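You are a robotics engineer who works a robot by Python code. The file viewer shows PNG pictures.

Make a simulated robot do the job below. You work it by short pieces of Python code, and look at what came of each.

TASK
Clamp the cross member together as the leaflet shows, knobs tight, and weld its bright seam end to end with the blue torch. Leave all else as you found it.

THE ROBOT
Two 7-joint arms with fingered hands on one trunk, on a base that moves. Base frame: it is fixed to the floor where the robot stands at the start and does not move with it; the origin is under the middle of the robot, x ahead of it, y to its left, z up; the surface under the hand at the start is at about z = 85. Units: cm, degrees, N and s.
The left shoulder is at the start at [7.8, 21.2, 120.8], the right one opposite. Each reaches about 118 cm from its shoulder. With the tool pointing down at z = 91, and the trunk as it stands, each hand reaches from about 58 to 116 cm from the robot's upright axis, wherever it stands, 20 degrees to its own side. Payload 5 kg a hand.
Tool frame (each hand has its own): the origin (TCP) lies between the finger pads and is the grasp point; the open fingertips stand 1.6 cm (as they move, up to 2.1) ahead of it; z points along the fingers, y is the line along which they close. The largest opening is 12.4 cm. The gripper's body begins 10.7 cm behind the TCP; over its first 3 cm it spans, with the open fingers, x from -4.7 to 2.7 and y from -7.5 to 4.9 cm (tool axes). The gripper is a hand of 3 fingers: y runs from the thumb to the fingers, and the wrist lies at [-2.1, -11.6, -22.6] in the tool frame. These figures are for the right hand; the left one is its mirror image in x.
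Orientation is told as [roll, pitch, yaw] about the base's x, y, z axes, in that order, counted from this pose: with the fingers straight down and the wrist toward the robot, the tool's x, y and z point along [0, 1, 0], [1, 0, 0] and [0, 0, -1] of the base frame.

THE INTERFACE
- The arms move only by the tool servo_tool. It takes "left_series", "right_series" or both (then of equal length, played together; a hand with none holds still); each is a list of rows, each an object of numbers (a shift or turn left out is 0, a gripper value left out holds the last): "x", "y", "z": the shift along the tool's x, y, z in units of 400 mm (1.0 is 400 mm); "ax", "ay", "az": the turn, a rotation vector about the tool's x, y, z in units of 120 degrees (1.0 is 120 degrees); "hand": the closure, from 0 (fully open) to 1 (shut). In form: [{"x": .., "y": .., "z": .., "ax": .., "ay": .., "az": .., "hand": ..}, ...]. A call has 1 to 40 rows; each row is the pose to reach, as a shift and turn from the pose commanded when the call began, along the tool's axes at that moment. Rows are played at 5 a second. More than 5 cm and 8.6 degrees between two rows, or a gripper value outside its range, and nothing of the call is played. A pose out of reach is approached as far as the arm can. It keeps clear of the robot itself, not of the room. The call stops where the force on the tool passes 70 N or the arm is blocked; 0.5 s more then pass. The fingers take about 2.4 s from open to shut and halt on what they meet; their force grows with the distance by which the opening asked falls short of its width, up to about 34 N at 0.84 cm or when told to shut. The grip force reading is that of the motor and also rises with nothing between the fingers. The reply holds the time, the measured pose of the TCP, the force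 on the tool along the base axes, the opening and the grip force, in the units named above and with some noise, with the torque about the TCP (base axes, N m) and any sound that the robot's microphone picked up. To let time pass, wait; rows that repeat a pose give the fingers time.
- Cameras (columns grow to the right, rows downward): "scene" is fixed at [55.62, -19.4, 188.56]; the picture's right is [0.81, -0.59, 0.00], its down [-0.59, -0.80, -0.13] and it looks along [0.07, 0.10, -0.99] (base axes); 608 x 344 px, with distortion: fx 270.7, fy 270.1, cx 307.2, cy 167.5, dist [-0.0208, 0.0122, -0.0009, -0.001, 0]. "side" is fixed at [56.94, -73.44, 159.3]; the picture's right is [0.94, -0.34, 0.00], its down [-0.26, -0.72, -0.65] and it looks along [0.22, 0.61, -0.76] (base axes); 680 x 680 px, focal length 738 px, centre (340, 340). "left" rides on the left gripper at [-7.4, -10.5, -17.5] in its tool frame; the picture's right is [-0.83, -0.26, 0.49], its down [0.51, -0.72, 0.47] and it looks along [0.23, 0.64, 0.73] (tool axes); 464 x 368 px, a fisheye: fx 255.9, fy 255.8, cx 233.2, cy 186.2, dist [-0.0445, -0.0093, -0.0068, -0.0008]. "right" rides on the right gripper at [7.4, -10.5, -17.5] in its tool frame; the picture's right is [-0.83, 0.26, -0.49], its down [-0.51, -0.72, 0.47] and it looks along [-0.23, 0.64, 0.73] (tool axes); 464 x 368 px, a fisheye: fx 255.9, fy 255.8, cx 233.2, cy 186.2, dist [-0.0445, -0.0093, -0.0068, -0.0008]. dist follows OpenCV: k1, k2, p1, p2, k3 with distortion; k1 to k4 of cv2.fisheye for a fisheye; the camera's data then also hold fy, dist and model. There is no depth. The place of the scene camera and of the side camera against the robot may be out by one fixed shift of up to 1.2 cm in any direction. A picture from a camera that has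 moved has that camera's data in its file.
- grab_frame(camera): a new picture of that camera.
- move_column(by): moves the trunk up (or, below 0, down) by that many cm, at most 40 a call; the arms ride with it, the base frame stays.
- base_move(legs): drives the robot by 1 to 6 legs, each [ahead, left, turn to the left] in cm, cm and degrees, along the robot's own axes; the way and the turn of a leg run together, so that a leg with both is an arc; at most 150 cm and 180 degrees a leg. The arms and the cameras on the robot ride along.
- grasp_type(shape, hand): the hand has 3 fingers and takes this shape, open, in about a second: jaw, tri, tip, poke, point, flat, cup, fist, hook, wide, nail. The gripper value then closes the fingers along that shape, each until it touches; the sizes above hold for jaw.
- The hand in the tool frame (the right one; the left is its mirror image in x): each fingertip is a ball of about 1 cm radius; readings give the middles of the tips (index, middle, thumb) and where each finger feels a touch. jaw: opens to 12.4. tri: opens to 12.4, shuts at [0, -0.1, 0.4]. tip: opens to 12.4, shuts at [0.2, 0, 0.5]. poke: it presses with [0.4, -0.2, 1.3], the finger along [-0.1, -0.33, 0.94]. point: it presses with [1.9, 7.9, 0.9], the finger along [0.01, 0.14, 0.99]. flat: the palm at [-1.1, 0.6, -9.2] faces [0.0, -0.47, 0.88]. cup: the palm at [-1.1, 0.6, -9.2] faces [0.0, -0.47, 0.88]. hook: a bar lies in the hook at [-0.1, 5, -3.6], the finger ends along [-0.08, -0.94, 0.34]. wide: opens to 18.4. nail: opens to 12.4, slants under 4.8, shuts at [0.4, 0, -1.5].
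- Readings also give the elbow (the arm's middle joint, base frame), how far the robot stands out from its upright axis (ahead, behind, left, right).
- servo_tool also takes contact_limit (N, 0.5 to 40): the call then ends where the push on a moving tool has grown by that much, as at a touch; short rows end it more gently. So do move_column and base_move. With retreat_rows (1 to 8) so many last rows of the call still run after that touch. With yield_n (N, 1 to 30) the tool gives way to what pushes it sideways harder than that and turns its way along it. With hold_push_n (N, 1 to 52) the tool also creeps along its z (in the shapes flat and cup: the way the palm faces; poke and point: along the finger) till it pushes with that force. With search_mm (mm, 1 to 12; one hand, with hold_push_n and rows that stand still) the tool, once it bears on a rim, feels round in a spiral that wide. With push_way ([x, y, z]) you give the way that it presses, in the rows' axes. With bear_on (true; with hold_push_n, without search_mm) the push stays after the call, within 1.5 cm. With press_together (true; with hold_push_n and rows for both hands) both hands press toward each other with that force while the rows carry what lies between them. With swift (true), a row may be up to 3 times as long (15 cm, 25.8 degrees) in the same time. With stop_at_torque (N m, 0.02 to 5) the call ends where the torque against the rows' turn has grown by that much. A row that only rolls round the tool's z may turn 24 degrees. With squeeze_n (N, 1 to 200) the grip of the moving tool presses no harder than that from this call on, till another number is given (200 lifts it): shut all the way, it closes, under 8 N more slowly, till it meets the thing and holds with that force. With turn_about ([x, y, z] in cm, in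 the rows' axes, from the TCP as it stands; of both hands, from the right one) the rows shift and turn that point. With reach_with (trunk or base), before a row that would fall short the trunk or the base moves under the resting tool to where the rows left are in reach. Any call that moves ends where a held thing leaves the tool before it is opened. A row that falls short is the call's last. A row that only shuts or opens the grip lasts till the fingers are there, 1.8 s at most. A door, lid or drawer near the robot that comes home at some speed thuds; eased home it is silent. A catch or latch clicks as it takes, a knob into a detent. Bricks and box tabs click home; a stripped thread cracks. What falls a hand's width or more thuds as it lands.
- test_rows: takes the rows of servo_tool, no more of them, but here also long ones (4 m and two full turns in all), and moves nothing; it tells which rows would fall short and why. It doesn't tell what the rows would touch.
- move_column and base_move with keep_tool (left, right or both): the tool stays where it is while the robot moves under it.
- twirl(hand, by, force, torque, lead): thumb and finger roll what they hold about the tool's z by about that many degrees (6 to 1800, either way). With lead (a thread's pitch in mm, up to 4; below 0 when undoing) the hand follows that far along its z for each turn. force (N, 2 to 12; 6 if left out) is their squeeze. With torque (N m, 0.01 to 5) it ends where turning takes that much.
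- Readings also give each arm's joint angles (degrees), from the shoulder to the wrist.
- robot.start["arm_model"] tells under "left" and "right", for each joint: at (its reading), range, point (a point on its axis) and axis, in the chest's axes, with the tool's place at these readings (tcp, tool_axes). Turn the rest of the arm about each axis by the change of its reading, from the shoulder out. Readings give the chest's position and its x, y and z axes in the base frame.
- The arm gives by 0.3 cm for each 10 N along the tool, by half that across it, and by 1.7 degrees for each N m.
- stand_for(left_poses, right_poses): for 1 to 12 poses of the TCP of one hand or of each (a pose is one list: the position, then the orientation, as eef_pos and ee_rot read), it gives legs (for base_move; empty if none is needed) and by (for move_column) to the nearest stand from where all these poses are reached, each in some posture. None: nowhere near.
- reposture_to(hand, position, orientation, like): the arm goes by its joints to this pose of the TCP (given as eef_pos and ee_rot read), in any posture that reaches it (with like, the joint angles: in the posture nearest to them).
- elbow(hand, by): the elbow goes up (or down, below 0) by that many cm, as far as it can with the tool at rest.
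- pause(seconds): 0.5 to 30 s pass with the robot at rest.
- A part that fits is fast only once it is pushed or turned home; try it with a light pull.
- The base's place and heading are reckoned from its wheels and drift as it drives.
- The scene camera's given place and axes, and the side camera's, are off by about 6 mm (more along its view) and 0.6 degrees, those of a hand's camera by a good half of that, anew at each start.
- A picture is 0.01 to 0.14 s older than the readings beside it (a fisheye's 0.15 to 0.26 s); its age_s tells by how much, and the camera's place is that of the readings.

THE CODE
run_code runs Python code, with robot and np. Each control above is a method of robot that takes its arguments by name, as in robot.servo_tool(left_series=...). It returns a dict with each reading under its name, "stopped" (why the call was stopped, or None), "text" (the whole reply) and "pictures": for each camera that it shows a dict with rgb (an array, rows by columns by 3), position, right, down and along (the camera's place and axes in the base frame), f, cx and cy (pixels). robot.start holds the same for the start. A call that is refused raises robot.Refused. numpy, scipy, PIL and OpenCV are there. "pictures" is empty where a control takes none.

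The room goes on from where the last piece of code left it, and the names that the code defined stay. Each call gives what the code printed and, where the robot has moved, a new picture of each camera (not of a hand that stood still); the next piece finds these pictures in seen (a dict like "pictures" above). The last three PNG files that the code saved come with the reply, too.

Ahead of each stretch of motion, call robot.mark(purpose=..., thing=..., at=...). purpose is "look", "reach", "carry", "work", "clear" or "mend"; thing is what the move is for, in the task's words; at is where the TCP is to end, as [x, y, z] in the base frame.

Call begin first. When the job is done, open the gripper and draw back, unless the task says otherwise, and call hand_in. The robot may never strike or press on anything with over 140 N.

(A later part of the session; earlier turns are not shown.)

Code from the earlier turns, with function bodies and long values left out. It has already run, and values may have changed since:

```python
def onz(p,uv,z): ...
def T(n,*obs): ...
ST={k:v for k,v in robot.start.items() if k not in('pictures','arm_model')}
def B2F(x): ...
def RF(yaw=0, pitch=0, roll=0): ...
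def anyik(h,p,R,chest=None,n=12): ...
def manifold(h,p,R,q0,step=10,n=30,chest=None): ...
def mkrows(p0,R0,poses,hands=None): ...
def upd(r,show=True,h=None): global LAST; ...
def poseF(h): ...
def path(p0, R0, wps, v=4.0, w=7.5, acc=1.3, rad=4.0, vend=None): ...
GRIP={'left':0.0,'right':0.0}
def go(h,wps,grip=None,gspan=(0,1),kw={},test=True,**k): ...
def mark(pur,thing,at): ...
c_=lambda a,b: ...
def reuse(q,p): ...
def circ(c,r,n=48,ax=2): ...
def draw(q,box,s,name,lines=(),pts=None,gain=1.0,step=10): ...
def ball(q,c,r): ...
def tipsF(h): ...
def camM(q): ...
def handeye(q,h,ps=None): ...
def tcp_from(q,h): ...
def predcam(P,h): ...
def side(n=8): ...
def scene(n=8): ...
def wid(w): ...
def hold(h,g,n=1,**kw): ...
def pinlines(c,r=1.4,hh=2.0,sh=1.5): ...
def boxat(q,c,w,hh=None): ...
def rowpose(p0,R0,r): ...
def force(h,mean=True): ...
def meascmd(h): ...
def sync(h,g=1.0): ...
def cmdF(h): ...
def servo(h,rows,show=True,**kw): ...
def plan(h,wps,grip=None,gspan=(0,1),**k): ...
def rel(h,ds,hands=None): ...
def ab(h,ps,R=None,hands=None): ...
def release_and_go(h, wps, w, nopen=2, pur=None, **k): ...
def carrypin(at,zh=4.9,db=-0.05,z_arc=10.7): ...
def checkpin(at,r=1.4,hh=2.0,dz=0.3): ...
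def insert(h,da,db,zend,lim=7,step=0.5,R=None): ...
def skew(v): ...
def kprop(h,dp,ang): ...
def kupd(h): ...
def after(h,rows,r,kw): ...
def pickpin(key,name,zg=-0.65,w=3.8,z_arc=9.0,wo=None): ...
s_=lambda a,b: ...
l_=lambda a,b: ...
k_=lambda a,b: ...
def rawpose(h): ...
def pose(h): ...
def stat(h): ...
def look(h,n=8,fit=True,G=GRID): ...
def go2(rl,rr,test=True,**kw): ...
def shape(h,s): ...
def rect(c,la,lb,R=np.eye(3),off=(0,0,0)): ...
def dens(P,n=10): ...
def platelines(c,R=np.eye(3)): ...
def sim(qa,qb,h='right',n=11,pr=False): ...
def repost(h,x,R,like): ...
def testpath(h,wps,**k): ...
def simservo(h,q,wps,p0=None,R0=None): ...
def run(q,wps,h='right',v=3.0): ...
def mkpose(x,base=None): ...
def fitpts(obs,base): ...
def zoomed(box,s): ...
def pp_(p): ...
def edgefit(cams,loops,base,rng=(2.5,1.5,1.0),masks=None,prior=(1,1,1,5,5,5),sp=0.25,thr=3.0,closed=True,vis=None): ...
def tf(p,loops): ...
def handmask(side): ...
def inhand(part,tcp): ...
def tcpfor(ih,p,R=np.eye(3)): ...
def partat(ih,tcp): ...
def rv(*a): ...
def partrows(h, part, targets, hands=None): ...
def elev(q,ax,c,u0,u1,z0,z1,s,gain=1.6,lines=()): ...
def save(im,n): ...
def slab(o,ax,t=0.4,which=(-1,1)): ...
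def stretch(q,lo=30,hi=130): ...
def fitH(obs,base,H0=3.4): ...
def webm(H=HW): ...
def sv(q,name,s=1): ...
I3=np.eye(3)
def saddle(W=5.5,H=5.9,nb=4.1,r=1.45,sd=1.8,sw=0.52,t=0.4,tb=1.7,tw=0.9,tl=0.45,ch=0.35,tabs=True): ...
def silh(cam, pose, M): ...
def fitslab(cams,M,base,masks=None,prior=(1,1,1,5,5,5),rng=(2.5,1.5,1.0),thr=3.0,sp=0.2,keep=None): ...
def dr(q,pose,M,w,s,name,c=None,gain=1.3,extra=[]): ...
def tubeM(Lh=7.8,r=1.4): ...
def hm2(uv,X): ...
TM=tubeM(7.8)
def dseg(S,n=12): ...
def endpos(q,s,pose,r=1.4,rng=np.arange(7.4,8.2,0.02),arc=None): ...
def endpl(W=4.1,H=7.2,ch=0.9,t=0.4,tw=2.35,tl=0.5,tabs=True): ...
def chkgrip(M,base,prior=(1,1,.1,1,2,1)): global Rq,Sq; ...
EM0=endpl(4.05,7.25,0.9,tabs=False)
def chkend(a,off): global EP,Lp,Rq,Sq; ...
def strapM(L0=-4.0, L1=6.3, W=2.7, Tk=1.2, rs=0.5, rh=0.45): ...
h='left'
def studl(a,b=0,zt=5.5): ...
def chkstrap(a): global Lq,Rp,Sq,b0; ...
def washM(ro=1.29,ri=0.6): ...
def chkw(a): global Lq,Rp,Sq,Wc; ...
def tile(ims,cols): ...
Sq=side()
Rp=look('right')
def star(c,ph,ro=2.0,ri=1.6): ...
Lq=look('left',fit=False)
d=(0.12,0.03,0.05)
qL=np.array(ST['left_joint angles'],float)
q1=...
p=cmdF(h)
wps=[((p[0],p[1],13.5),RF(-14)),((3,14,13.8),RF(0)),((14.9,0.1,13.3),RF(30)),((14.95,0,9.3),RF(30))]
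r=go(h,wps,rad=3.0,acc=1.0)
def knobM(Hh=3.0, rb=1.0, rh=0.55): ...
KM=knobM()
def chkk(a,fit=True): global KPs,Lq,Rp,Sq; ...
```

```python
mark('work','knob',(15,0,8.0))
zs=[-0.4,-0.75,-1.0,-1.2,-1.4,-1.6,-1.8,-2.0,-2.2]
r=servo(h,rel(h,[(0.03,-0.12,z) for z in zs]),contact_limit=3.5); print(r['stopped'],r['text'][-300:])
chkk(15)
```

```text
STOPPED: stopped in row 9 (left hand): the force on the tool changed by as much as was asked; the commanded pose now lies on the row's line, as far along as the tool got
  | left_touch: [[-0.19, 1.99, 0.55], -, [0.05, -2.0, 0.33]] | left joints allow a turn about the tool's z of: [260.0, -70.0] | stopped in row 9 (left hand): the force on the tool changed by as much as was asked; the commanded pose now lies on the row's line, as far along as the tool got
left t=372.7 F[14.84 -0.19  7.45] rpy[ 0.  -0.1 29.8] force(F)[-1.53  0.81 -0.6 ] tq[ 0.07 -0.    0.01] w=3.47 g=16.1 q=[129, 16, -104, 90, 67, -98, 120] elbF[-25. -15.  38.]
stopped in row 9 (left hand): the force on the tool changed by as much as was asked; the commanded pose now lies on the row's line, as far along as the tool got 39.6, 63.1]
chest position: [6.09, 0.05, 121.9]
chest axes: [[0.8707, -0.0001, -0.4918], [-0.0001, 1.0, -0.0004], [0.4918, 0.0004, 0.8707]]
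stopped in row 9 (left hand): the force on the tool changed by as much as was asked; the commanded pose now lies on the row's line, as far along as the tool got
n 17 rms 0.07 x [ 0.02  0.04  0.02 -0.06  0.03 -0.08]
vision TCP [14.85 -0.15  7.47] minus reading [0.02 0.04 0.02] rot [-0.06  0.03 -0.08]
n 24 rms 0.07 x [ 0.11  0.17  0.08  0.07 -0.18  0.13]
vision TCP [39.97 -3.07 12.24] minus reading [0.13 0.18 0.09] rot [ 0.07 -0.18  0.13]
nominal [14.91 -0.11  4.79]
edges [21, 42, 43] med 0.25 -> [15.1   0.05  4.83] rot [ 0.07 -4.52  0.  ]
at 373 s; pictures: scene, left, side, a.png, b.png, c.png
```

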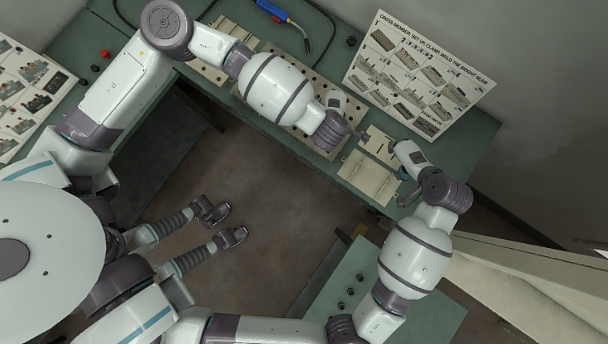

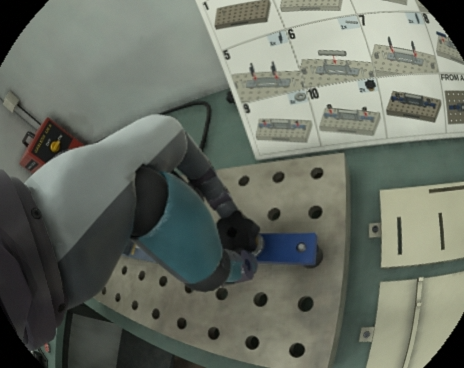

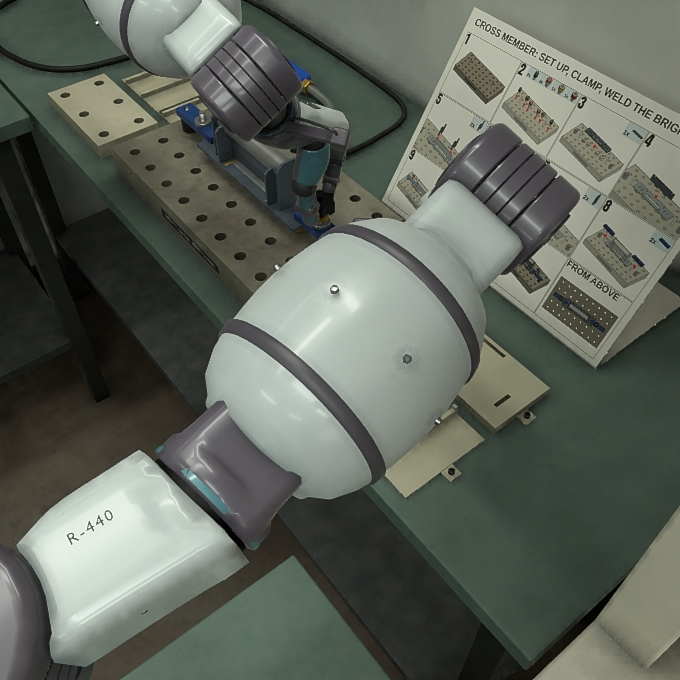

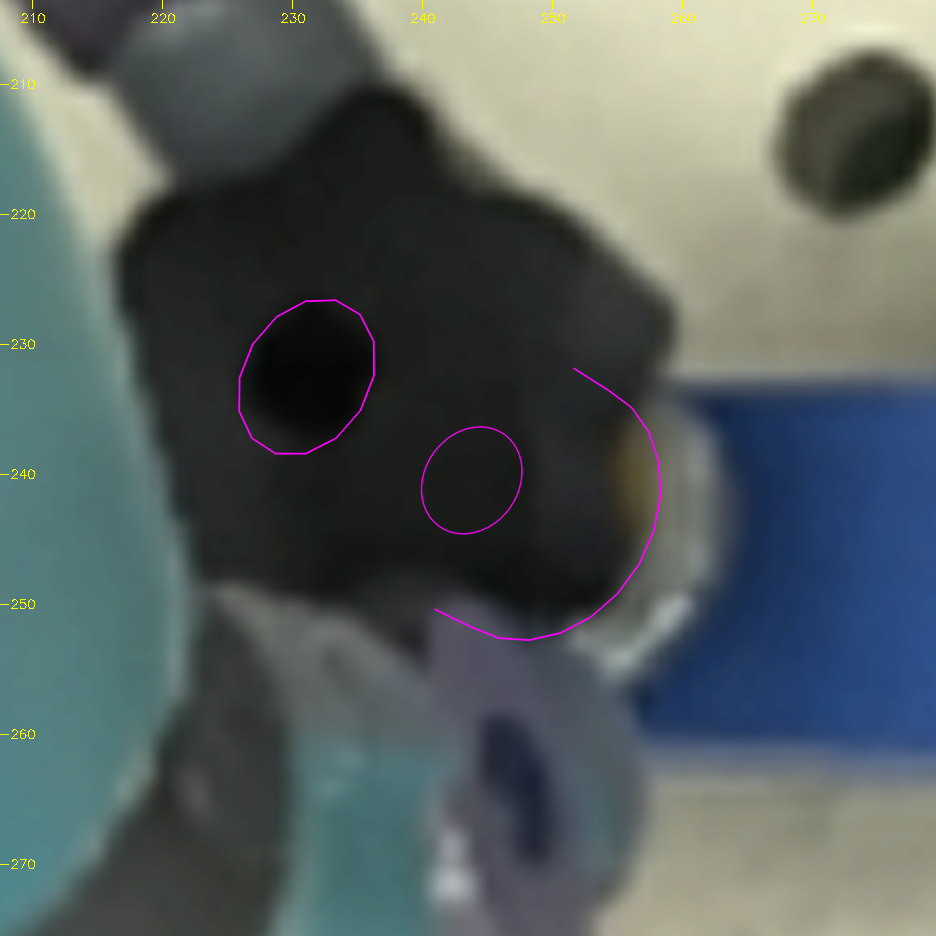

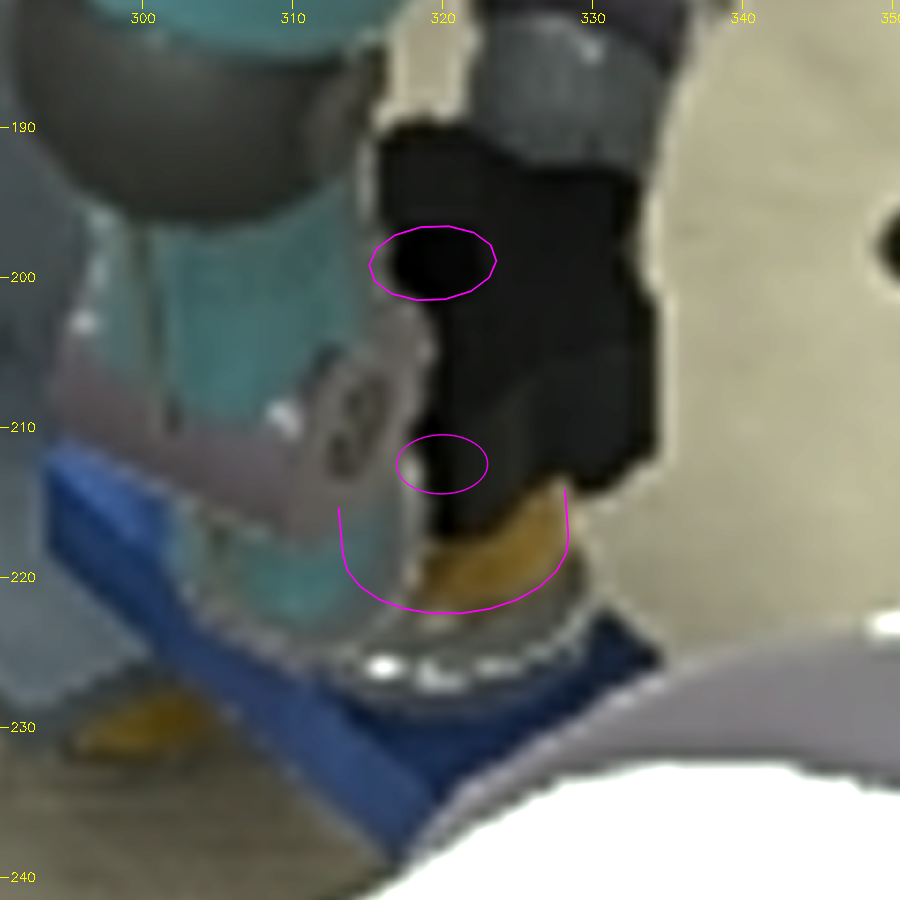

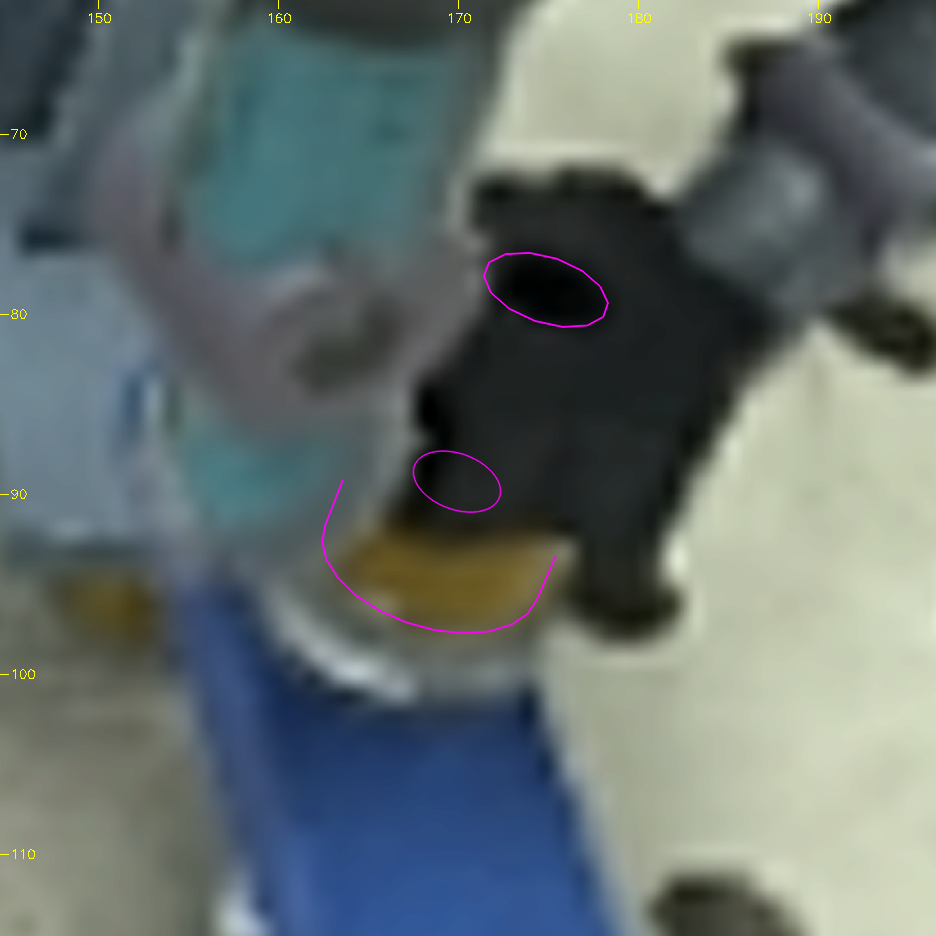

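```python
r=servo(h,rel(h,[(0.06,0.1,-0.05),(0.07,0.1,-0.2)]),contact_limit=4); print(r['stopped'])
z0=poseF(h)[0][2]
r=robot.twirl(hand='left',by=360,force=7,lead=1.5); upd(r,h=h); sync(h); print(r['text'])
GRIP[h]=wid(ST['left_gripper_width'])
chkk(15)
```

```text
STOPPED: stopped in row 2 (left hand): the force on the tool changed by as much as was asked; the commanded pose now lies on the row's line, as far along as the tool got
  | left_touch: [[-0.19, 2.02, 0.44], -, [0.08, -1.97, 0.32]] | left joints allow a turn about the tool's z of: [260.0, -70.0] | stopped in row 2 (left hand): the force on the tool changed by as much as was asked; the commanded pose now lies on the row's line, as far along as the tool got
left t=373.8 F[14.86 -0.15  7.44] rpy[ 0.  -0.1 29.8] force(F)[-3.28 -1.36  0.5 ] tq[0.06 0.03 0.04] w=3.48 g=16.2 q=[129, 16, -103, 90, 67, -98, 120] elbF[-25. -14.  38.]
stopped in row 2 (left hand): the force on the tool changed by as much as was asked; the commanded pose now lies on the row's line, as far along as the tool got
  | fingers rolled: 359.0 | strokes: 11
left t=396.2 F[14.95 -0.19  7.31] rpy[ 0.   0.  29.7] force(F)[-0.19  0.38 -0.2 ] tq[-0.03 -0.    0.  ] w=4.41 g=0.0 q=[129, 16, -103, 90, 67, -98, 120] elbF[-25. -15.  38.]
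clock: 396.2
left_eef_pos: [80.39, -1.75, 97.31]
left_ee_rot: [0.0, 0.0, 47.6]
left_wrist_force: [0.3, 0.3, -0.2]
left_ft_torque: [-0.01, 0.03, 0.0]
left_gripper_width: 4.41
left_grasp_force: 0.0
left_shape: tip
left_fingertips: [[-0.2, 3.1, 0.52], [1.34, -0.43, -6.12], [0.08, -3.17, 0.21]]
left_joint angles: [128.6, 16.5, -103.4, 90.2, 66.9, -98.2, 120.2]
left_elbow: [54.15, 31.53, 127.81]
right_eef_pos: [85.39, -26.32, 102.14]
right_ee_rot: [0.1, -0.2, 65.9]
right_wrist_force: [0.2, -0.1, 0.4]
right_ft_torque: [0.0, 0.0, -0.02]
right_gripper_width: 5.6
right_grasp_force: 0.0
right_shape: tip
right_fingertips: [[0.03, 3.79, 0.48], [-1.17, -0.37, -5.66], [0.1, -3.89, 0.21]]
right_joint angles: [110.5, 47.8, -70.3, 76.6, 104.7, -72.2, -40.5]
right_elbow: [42.32, -54.48, 116.64]
trunk travel left (down, up): [-40.4, 16.0]
robot x, y, heading: [0.26, -0.07, -0.3]
stands out: [90.3, 27.0, 39.5, 63.1]
chest position: [6.1, 0.0, 121.9]
chest axes: [[0.8707, 0.0, -0.4918], [0.0, 1.0, 0.0], [0.4918, 0.0, 0.8707]]
fingers rolled: 359.0
strokes: 11
n 17 rms 0.08 x [ 0.06  0.11 -0.05 -0.02  0.03 -0.03]
vision TCP [15.   -0.08  7.26] minus reading [ 0.05  0.11 -0.05] rot [-0.02  0.03 -0.03]
n 22 rms 0.07 x [ 0.08 -0.    0.14  0.08 -0.19  0.14]
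vision TCP [39.97 -3.08 12.28] minus reading [0.11 0.02 0.14] rot [ 0.08 -0.19  0.14]
nominal [15.06 -0.05  4.58]
edges [16, 45, 56] med 0.19 -> [15.27  0.25  4.63] rot [ 2.33 -6.94 -0.  ]
at 396 s; pictures: scene, left, side, a.png, b.png, c.png
```

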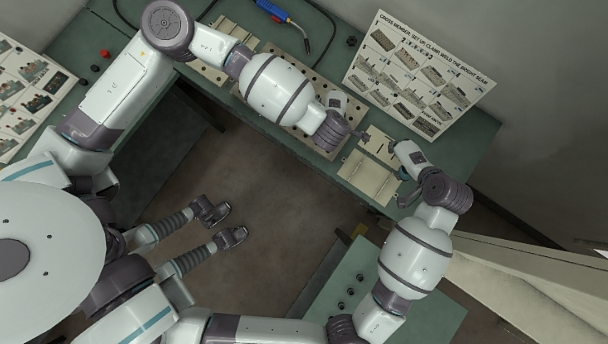

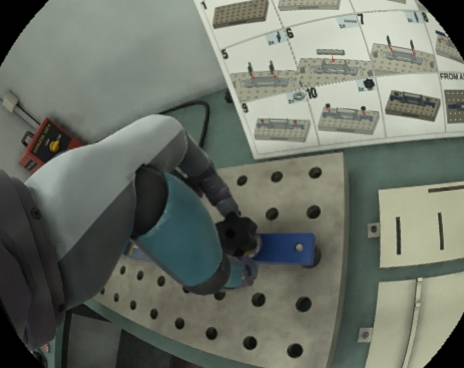

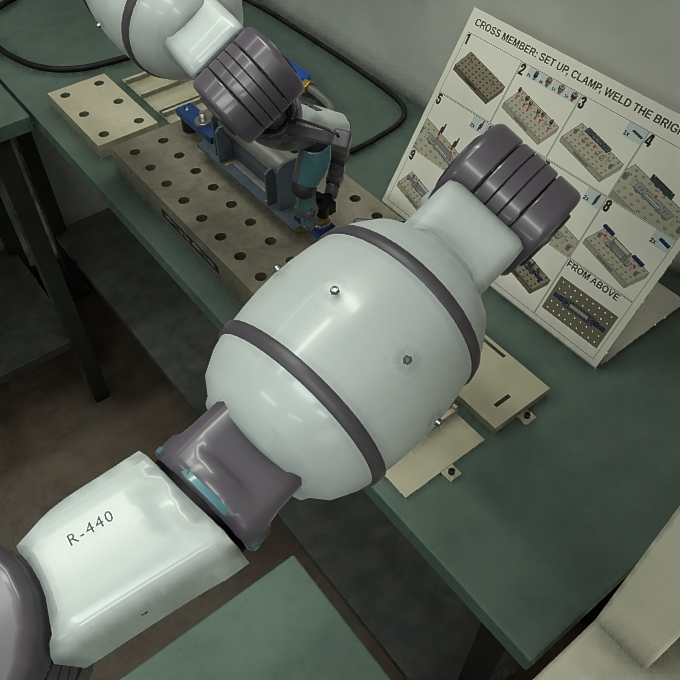

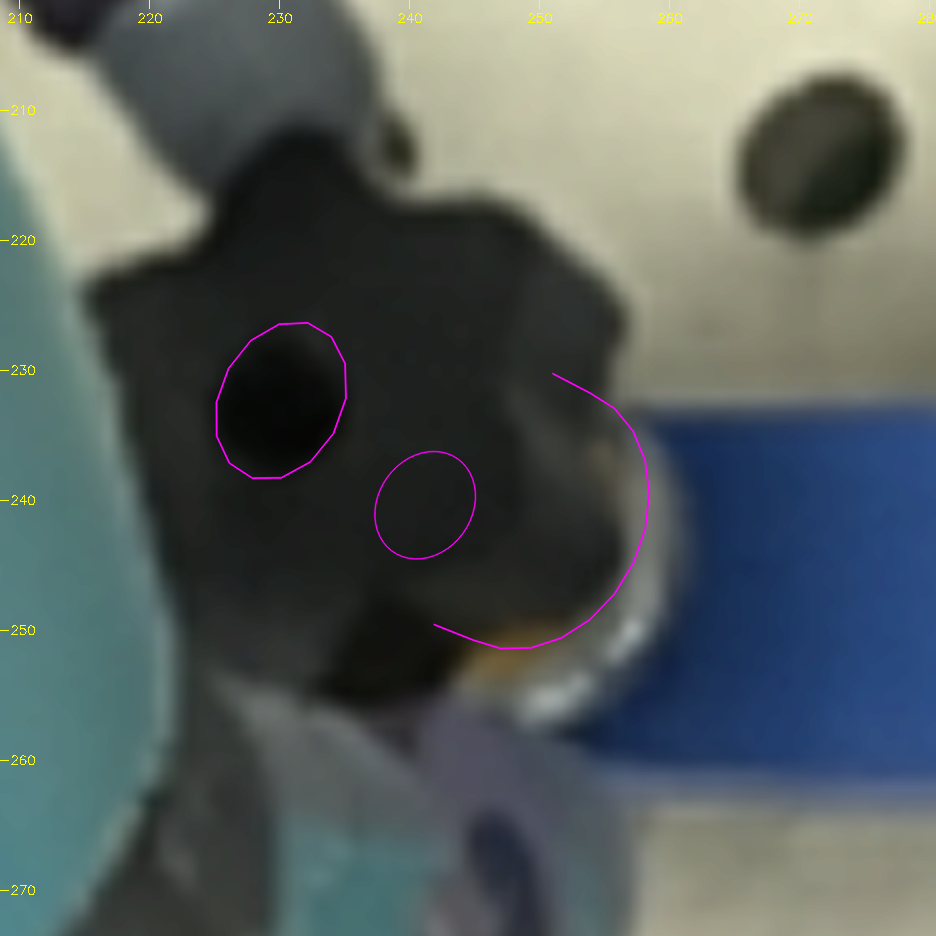

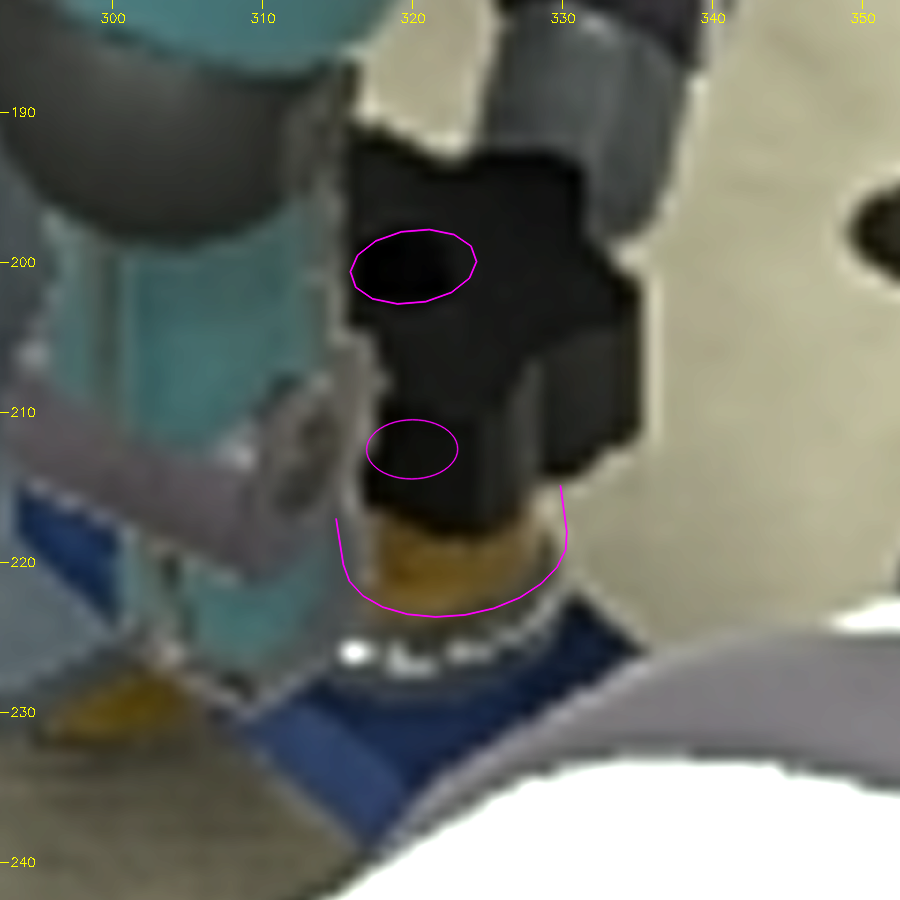

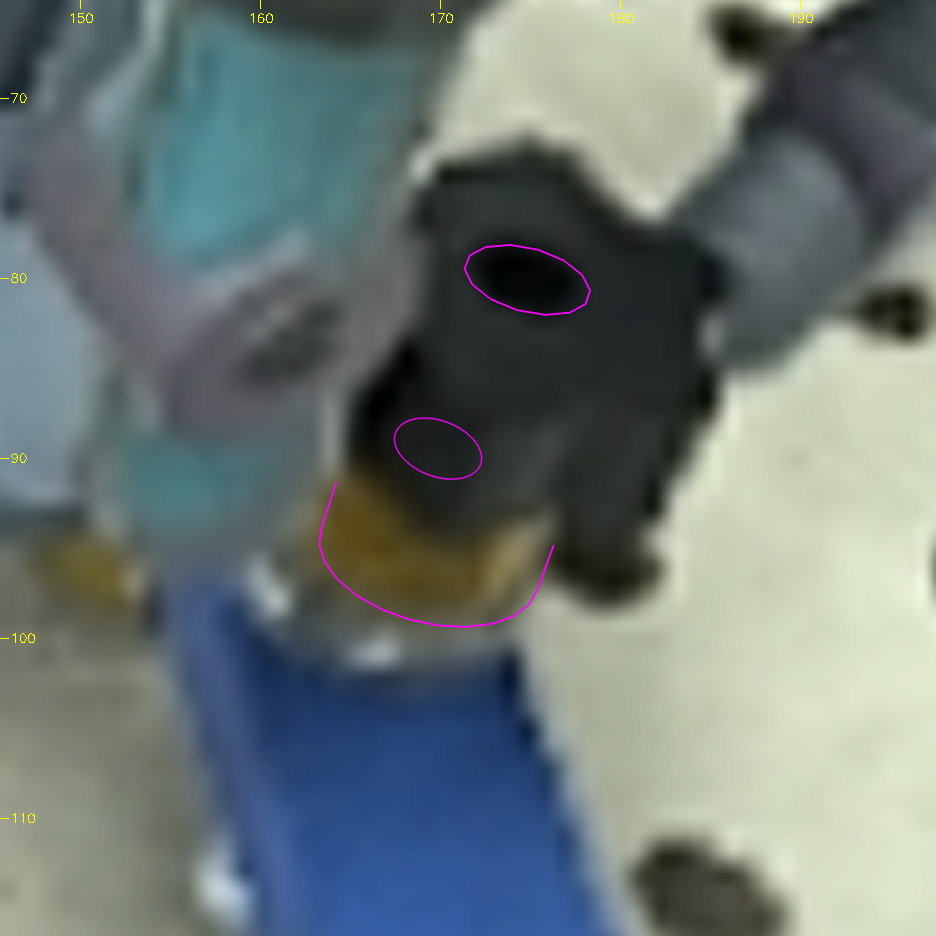

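```python
r=robot.twirl(hand='left',by=980,force=8,lead=1.75,torque=1.0); upd(r,h=h); sync(h); print(r['stopped']); print([l for l in r['text'].split('\n') if not l.startswith(('left_','right_','chest','trunk','robot','stands'))])
GRIP[h]=wid(ST['left_gripper_width'])
def chkk2(a,z):
    global Sq,Lq,Rp
    Sq=side(); Lq=look('left'); Rp=look('right'); K=(np.array([a,0,z]),I3)
    for q,nm,w in zip([Lq,Sq,Rp] if a>0 else [Lq,Sq],'abc',(36,30,26)):
        draw(q,boxat(q,K[0]+[0,0,1],w),470//w,nm+'.png',lines=tf(K,KM(q,K)),gain=1.7)
chkk2(15,4.2)
```

```text
| left_mean force: [-0.5, 0.09, 0.0] | left_touch: [-, -, [-0.42, -6.4, -2.07]] | right_mean force: [0.02, -0.03, 0.02] | fingers rolled: 943.0 | strokes: 23
left t=476.8 F[13.8  -1.67  6.72] rpy[   0.3   -0.3 -109.9] force(F)[-0.24 -0.45  0.  ] tq[ 0.01  0.01 -0.06] w=6.68 g=0.1 q=[99, 26, -59, 82, 94, -80, -43] elbF[-34. -16.  17.]
None
['clock: 476.8', 'fingers rolled: 943.0', 'strokes: 23']
n 14 rms 0.07 x [ 0.01  0.26 -0.06 -0.18 -0.02 -0.16]
vision TCP [13.83 -1.5   6.66] minus reading [ 0.03  0.17 -0.06] rot [-0.18 -0.02 -0.16]
n 23 rms 0.06 x [ 0.1  -0.    0.09  0.08 -0.15  0.14]
vision TCP [40.02 -3.08 12.22] minus reading [0.12 0.01 0.1 ] rot [ 0.08 -0.15  0.14]
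at 477 s; pictures: scene, left, side, a.png, b.png, c.png
```

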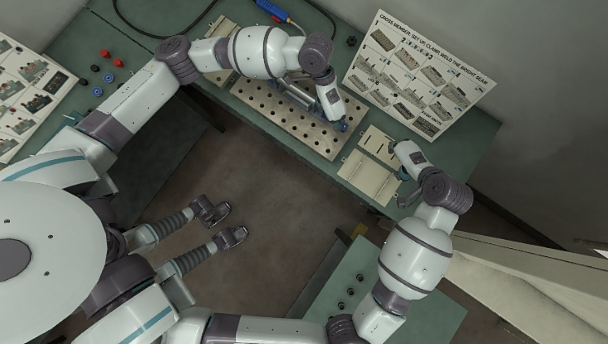

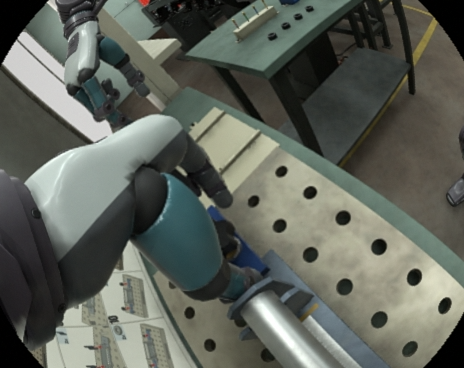

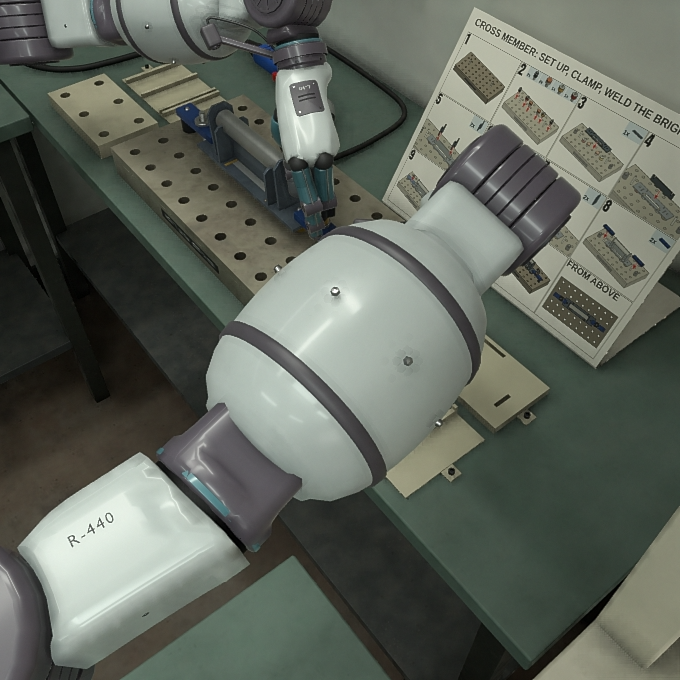

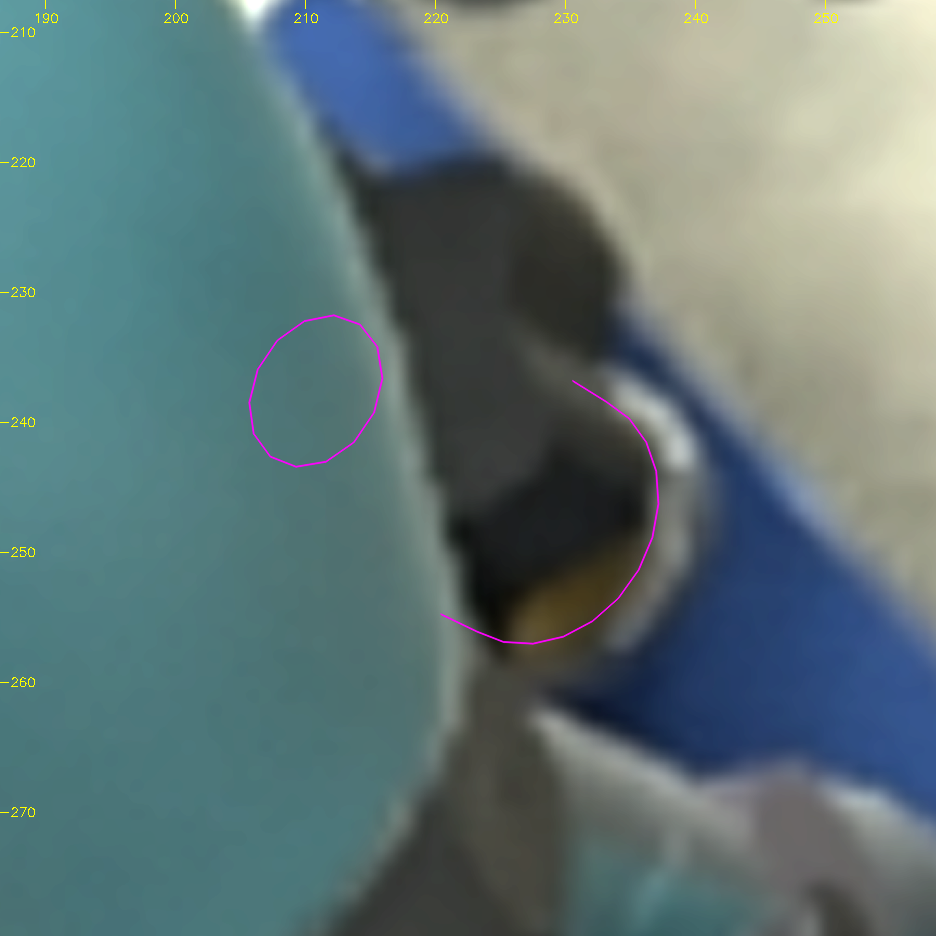

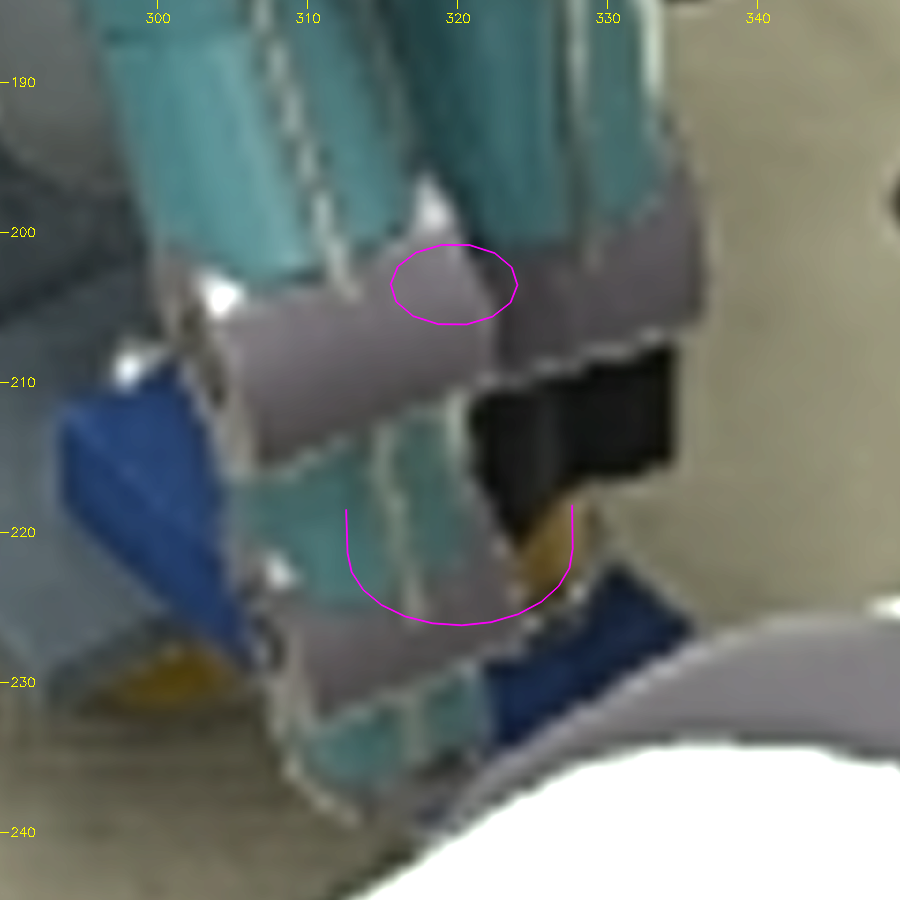

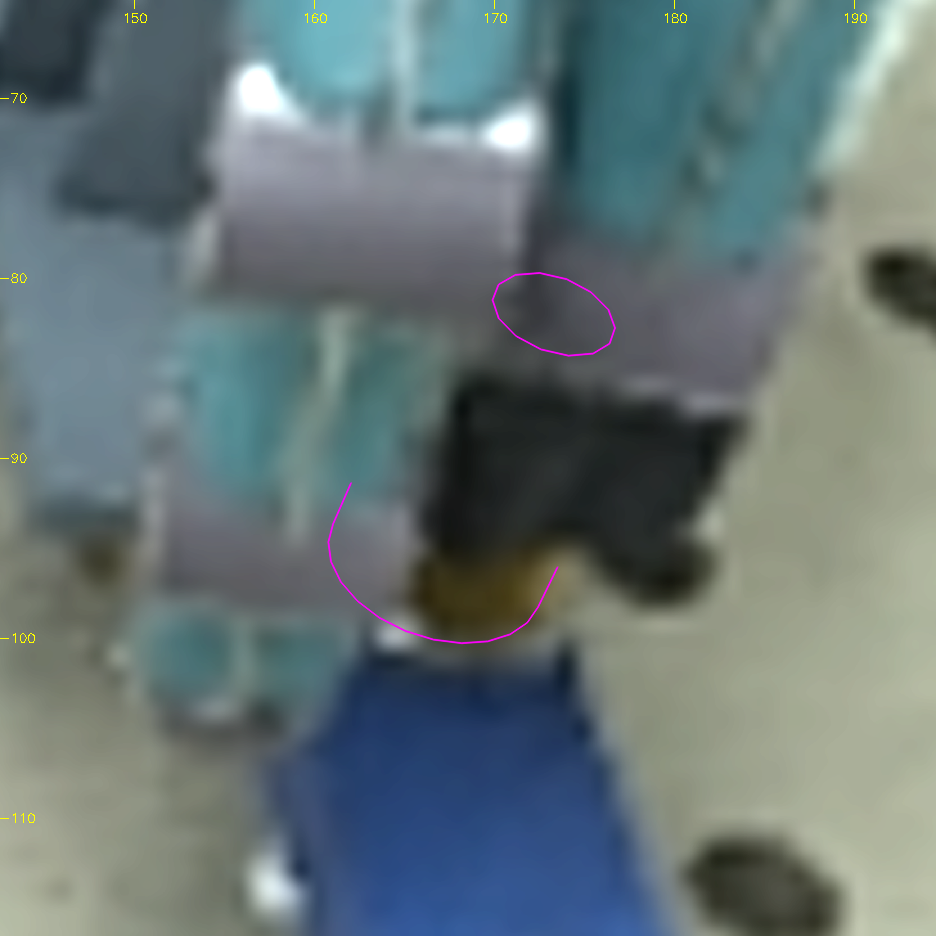

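```python
print(r['text']); print([k for k in r.keys()])
S2=side(16); L2=look('left',16); R2=look('right',16)
ID=[(np.array([8.1,0.05,2.6]),I3),(np.array([-8.1,0.05,2.6]),I3)]
TB_=(np.array([-0.05,0.09,8.0]),I3)
draw(S2,boxat(S2,(3,0,6),75,65),7,'a.png',gain=1.5,lines=sum([tf(e,silh(S2,e,EM0)) for e in ID],[])+tf(TB_,TM(S2,TB_)))
draw(L2,(200,230,360,368),7,'b.png',gain=1.4,lines=tf(ID[0],dseg(silh(L2,ID[0],EM0)))+tf(TB_,dseg(TM(L2,TB_))))
draw(R2,(120,0,210,140),8,'c.png',gain=1.3,lines=tf(ID[0],dseg(silh(R2,ID[0],EM0))));
```

```text
clock: 476.8
left_eef_pos: [78.63, -1.11, 96.72]
left_ee_rot: [0.3, -0.3, -92.0]
left_wrist_force: [0.6, -3.5, -1.0]
left_mean force: [-0.5, 0.09, 0.0]
left_ft_torque: [0.01, -0.01, -0.06]
left_gripper_width: 6.68
left_grasp_force: 0.1
left_shape: tip
left_fingertips: [[-0.03, 4.47, 0.55], [1.27, -0.44, -5.73], [0.0, -4.42, 0.32]]
left_touch: [-, -, [-0.42, -6.4, -2.07]]
left_joint angles: [99.3, 26.4, -59.4, 82.1, 93.8, -79.9, -43.0]
left_elbow: [50.14, 39.61, 107.28]
right_eef_pos: [85.4, -26.35, 102.12]
right_ee_rot: [0.1, -0.2, 65.9]
right_wrist_force: [0.3, 0.7, -0.1]
right_mean force: [0.02, -0.03, 0.02]
right_ft_torque: [0.03, 0.0, 0.0]
right_gripper_width: 5.6
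right_grasp_force: 0.1
right_shape: tip
right_fingertips: [[0.03, 3.79, 0.48], [-1.17, -0.37, -5.66], [0.1, -3.89, 0.21]]
right_joint angles: [110.6, 47.8, -70.3, 76.6, 104.7, -72.3, -40.5]
right_elbow: [41.84, -54.54, 116.46]
trunk travel left (down, up): [-40.4, 16.0]
robot x, y, heading: [0.26, -0.07, -0.3]
stands out: [90.3, 27.0, 49.3, 63.1]
chest position: [6.04, 0.01, 121.68]
chest axes: [[0.8702, 0.0001, -0.4928], [0.0001, 1.0, 0.0003], [0.4928, -0.0003, 0.8702]]
fingers rolled: 943.0
strokes: 23
['stopped', 'text', 'clock', 'left_eef_pos', 'left_ee_rot', 'left_wrist_force', 'left_mean force', 'left_ft_torque', 'left_gripper_width', 'left_grasp_force', 'left_shape', 'left_fingertips', 'left_touch', 'left_joint angles', 'left_elbow', 'right_eef_pos', 'right_ee_rot', 'right_wrist_force', 'right_mean force', 'right_ft_torque', 'right_gripper_width', 'right_grasp_force', 'right_shape', 'right_fingertips', 'right_joint angles', 'right_elbow', 'trunk travel left (down, up)', 'robot x, y, heading', 'stands out', 'chest position', 'chest axes', 'fingers rolled', 'strokes', 'pictures']
n 14 rms 0.07 x [ 0.01  0.26 -0.06 -0.18 -0.03 -0.16]
vision TCP [13.83 -1.5   6.66] minus reading [ 0.03  0.17 -0.06] rot [-0.18 -0.03 -0.16]
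n 23 rms 0.06 x [ 0.1  -0.    0.09  0.08 -0.15  0.13]
vision TCP [40.02 -3.08 12.22] minus reading [0.12 0.01 0.1 ] rot [ 0.08 -0.15  0.13]
at 477 s; pictures: a.png, b.png, c.png
```

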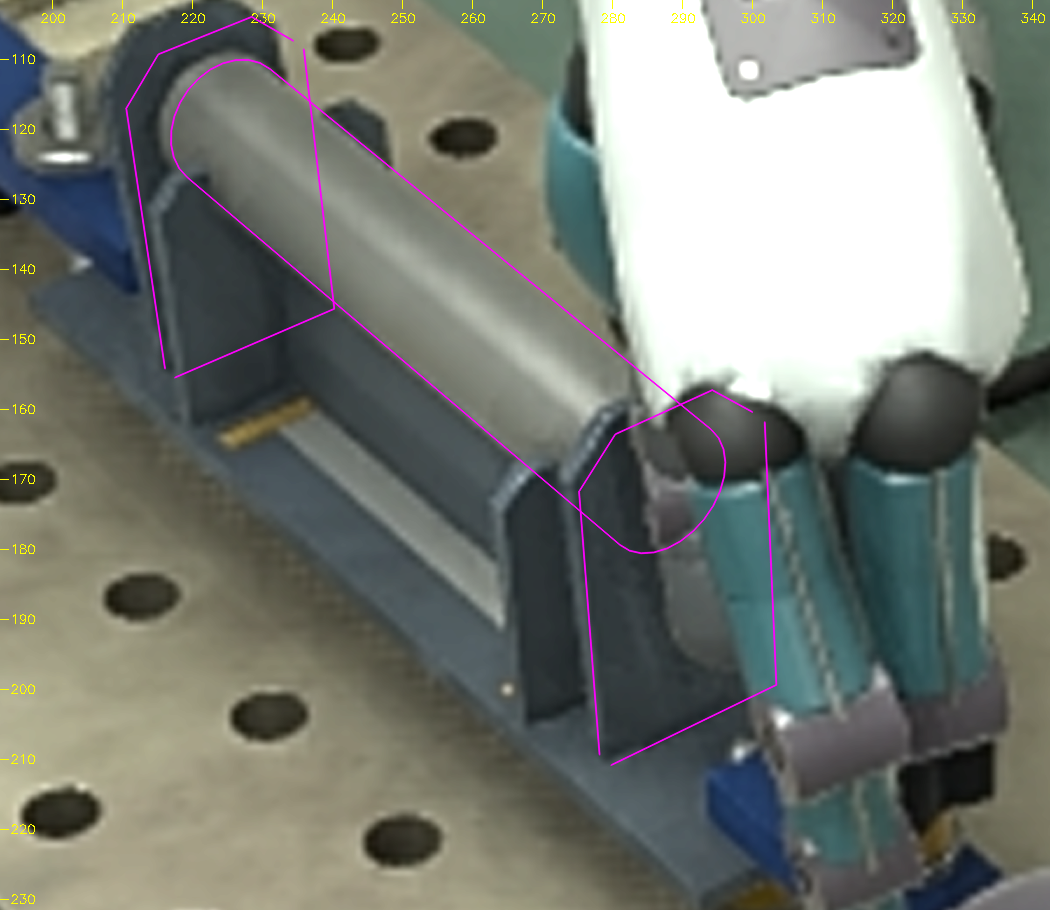

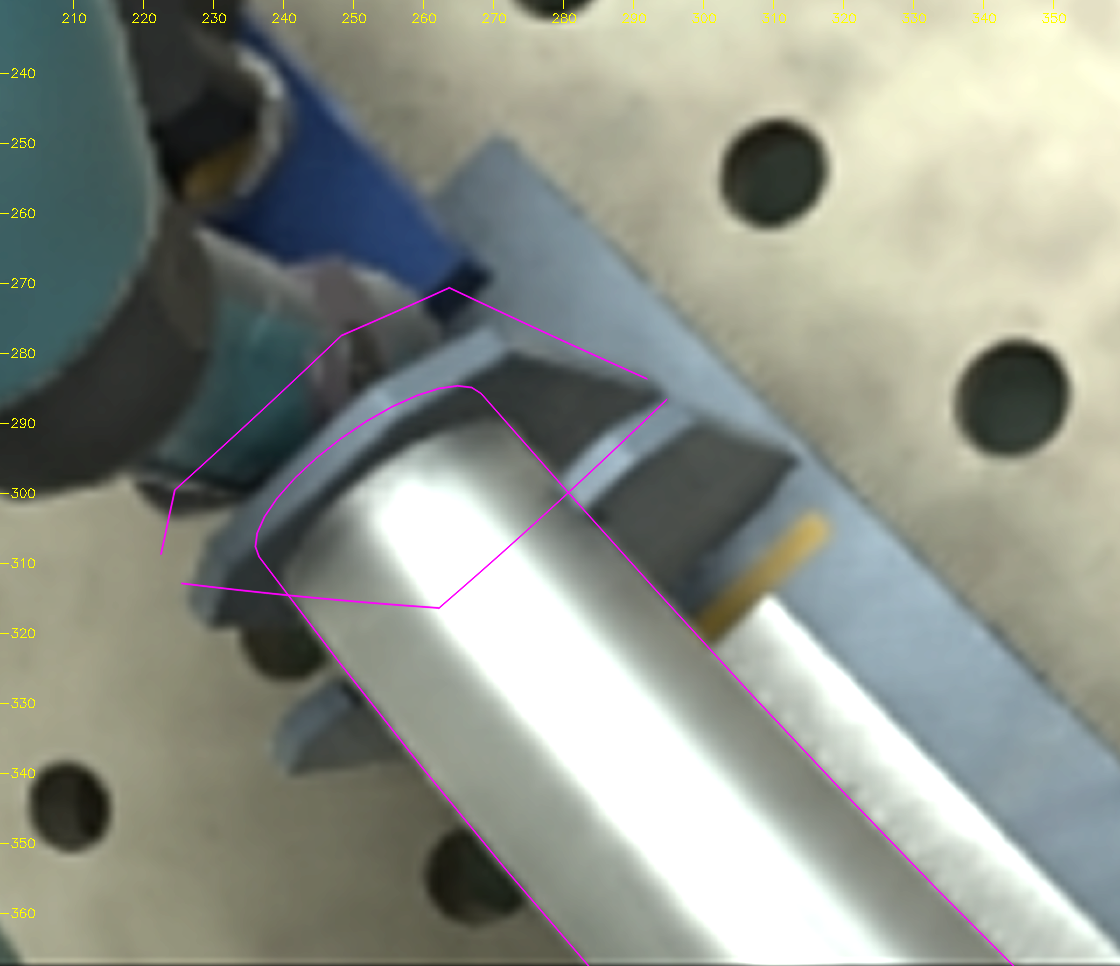

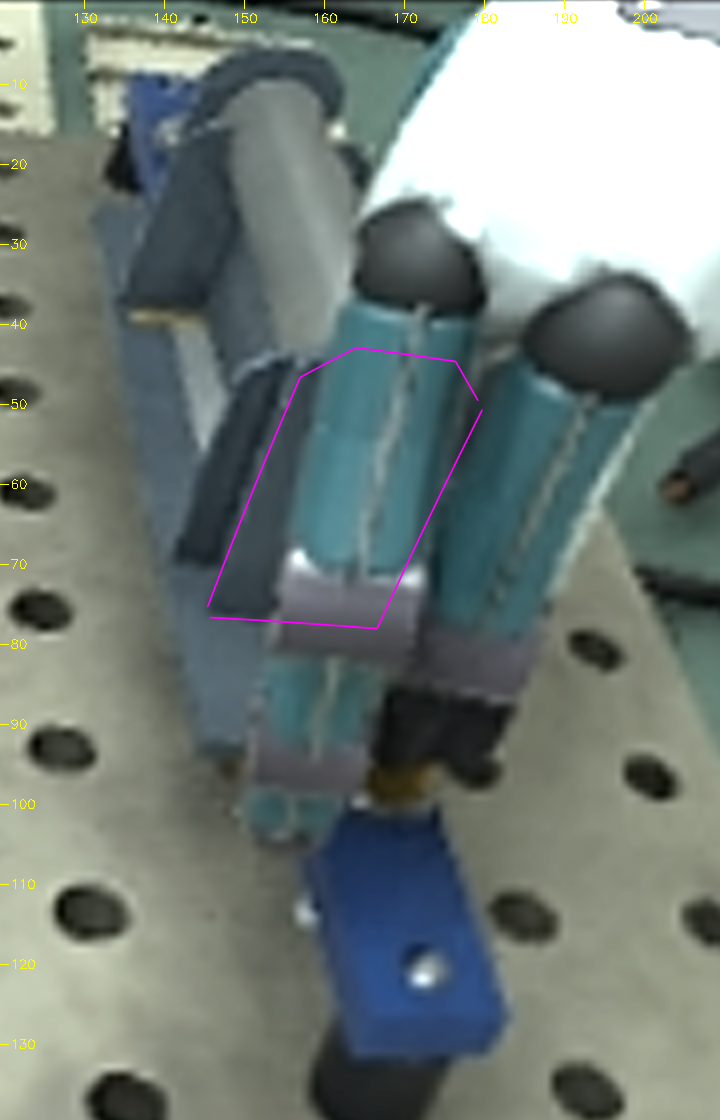

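```python
mark('mend','knob',(14.93,0,6.9))
tp=tcp_from(L2,h); pc=cmdF(h); off=pc-tp[0]; print(off)
tgt=np.array([14.93,0.0,6.9])+off*np.array([1,0.5,1])
rows1=rel(h,[(0.6,0.4,0.1),(tgt-pc)*0.8,tgt-pc],[wid(6.3),wid(5.6),wid(4.9)])
r=servo(h,rows1,contact_limit=6); print(r['stopped'])
if not r['stopped']:
    r=go(h,[(tgt,RF(-50)),(tgt,RF(10))],w=8.0,kw=dict(contact_limit=5)); print(r['stopped'])
def asm(extra=False):
    global S2,L2,R2
    S2=side(16); L2=look('left',16); R2=look('right',16)
    draw(S2,boxat(S2,(3,0,6),75,65),7,'a.png',gain=1.5,lines=sum([tf(e,silh(S2,e,EM0)) for e in ID],[])+tf(TB_,TM(S2,TB_)))
    draw(R2,(120,0,210,140),8,'c.png',gain=1.3,lines=tf(ID[0],dseg(silh(R2,ID[0],EM0))))
asm(); K=(np.array([15,0,4.2]),I3); draw(L2,boxat(L2,(15,0,6),40),12,'b.png',lines=tf(K,KM(L2,K)),gain=1.6);
```

```text
[-0.03 -0.17  0.06]
  | left joints allow a turn about the tool's z of: [120.0, -210.0]
left t=478.2 F[14.83 -0.02  7.05] rpy[   0.3   -0.4 -109.8] force(F)[ 0.17 -1.11 -1.1 ] tq[ 0.01 -0.    0.02] w=4.85 g=0.1 q=[100, 24, -59, 78, 94, -80, -45] elbF[-32. -16.  18.]
None
  | left joints allow a turn about the tool's z of: [240.0, -90.0]
left t=482.4 F[14.87  0.06  6.89] rpy[-0.2  0.2 10.3] force(F)[ 0.35 -0.53 -0.2 ] tq[0.01 0.02 0.  ] w=4.88 g=0.1 q=[100, 19, -66, 96, 33, -109, 86] elbF[-27. -16.  17.]
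None
n 21 rms 0.07 x [-0.21 -0.25  0.04 -0.07 -0.2  -1.03]
vision TCP [14.9  -0.05  6.89] minus reading [ 0.02 -0.11 -0.  ] rot [-0.07 -0.2  -1.03]
n 23 rms 0.06 x [ 0.08  0.01  0.05  0.09 -0.16  0.13]
vision TCP [39.96 -3.07 12.2 ] minus reading [0.1  0.03 0.06] rot [ 0.09 -0.16  0.13]
at 482 s; pictures: scene, left, side, a.png, c.png, b.png
```

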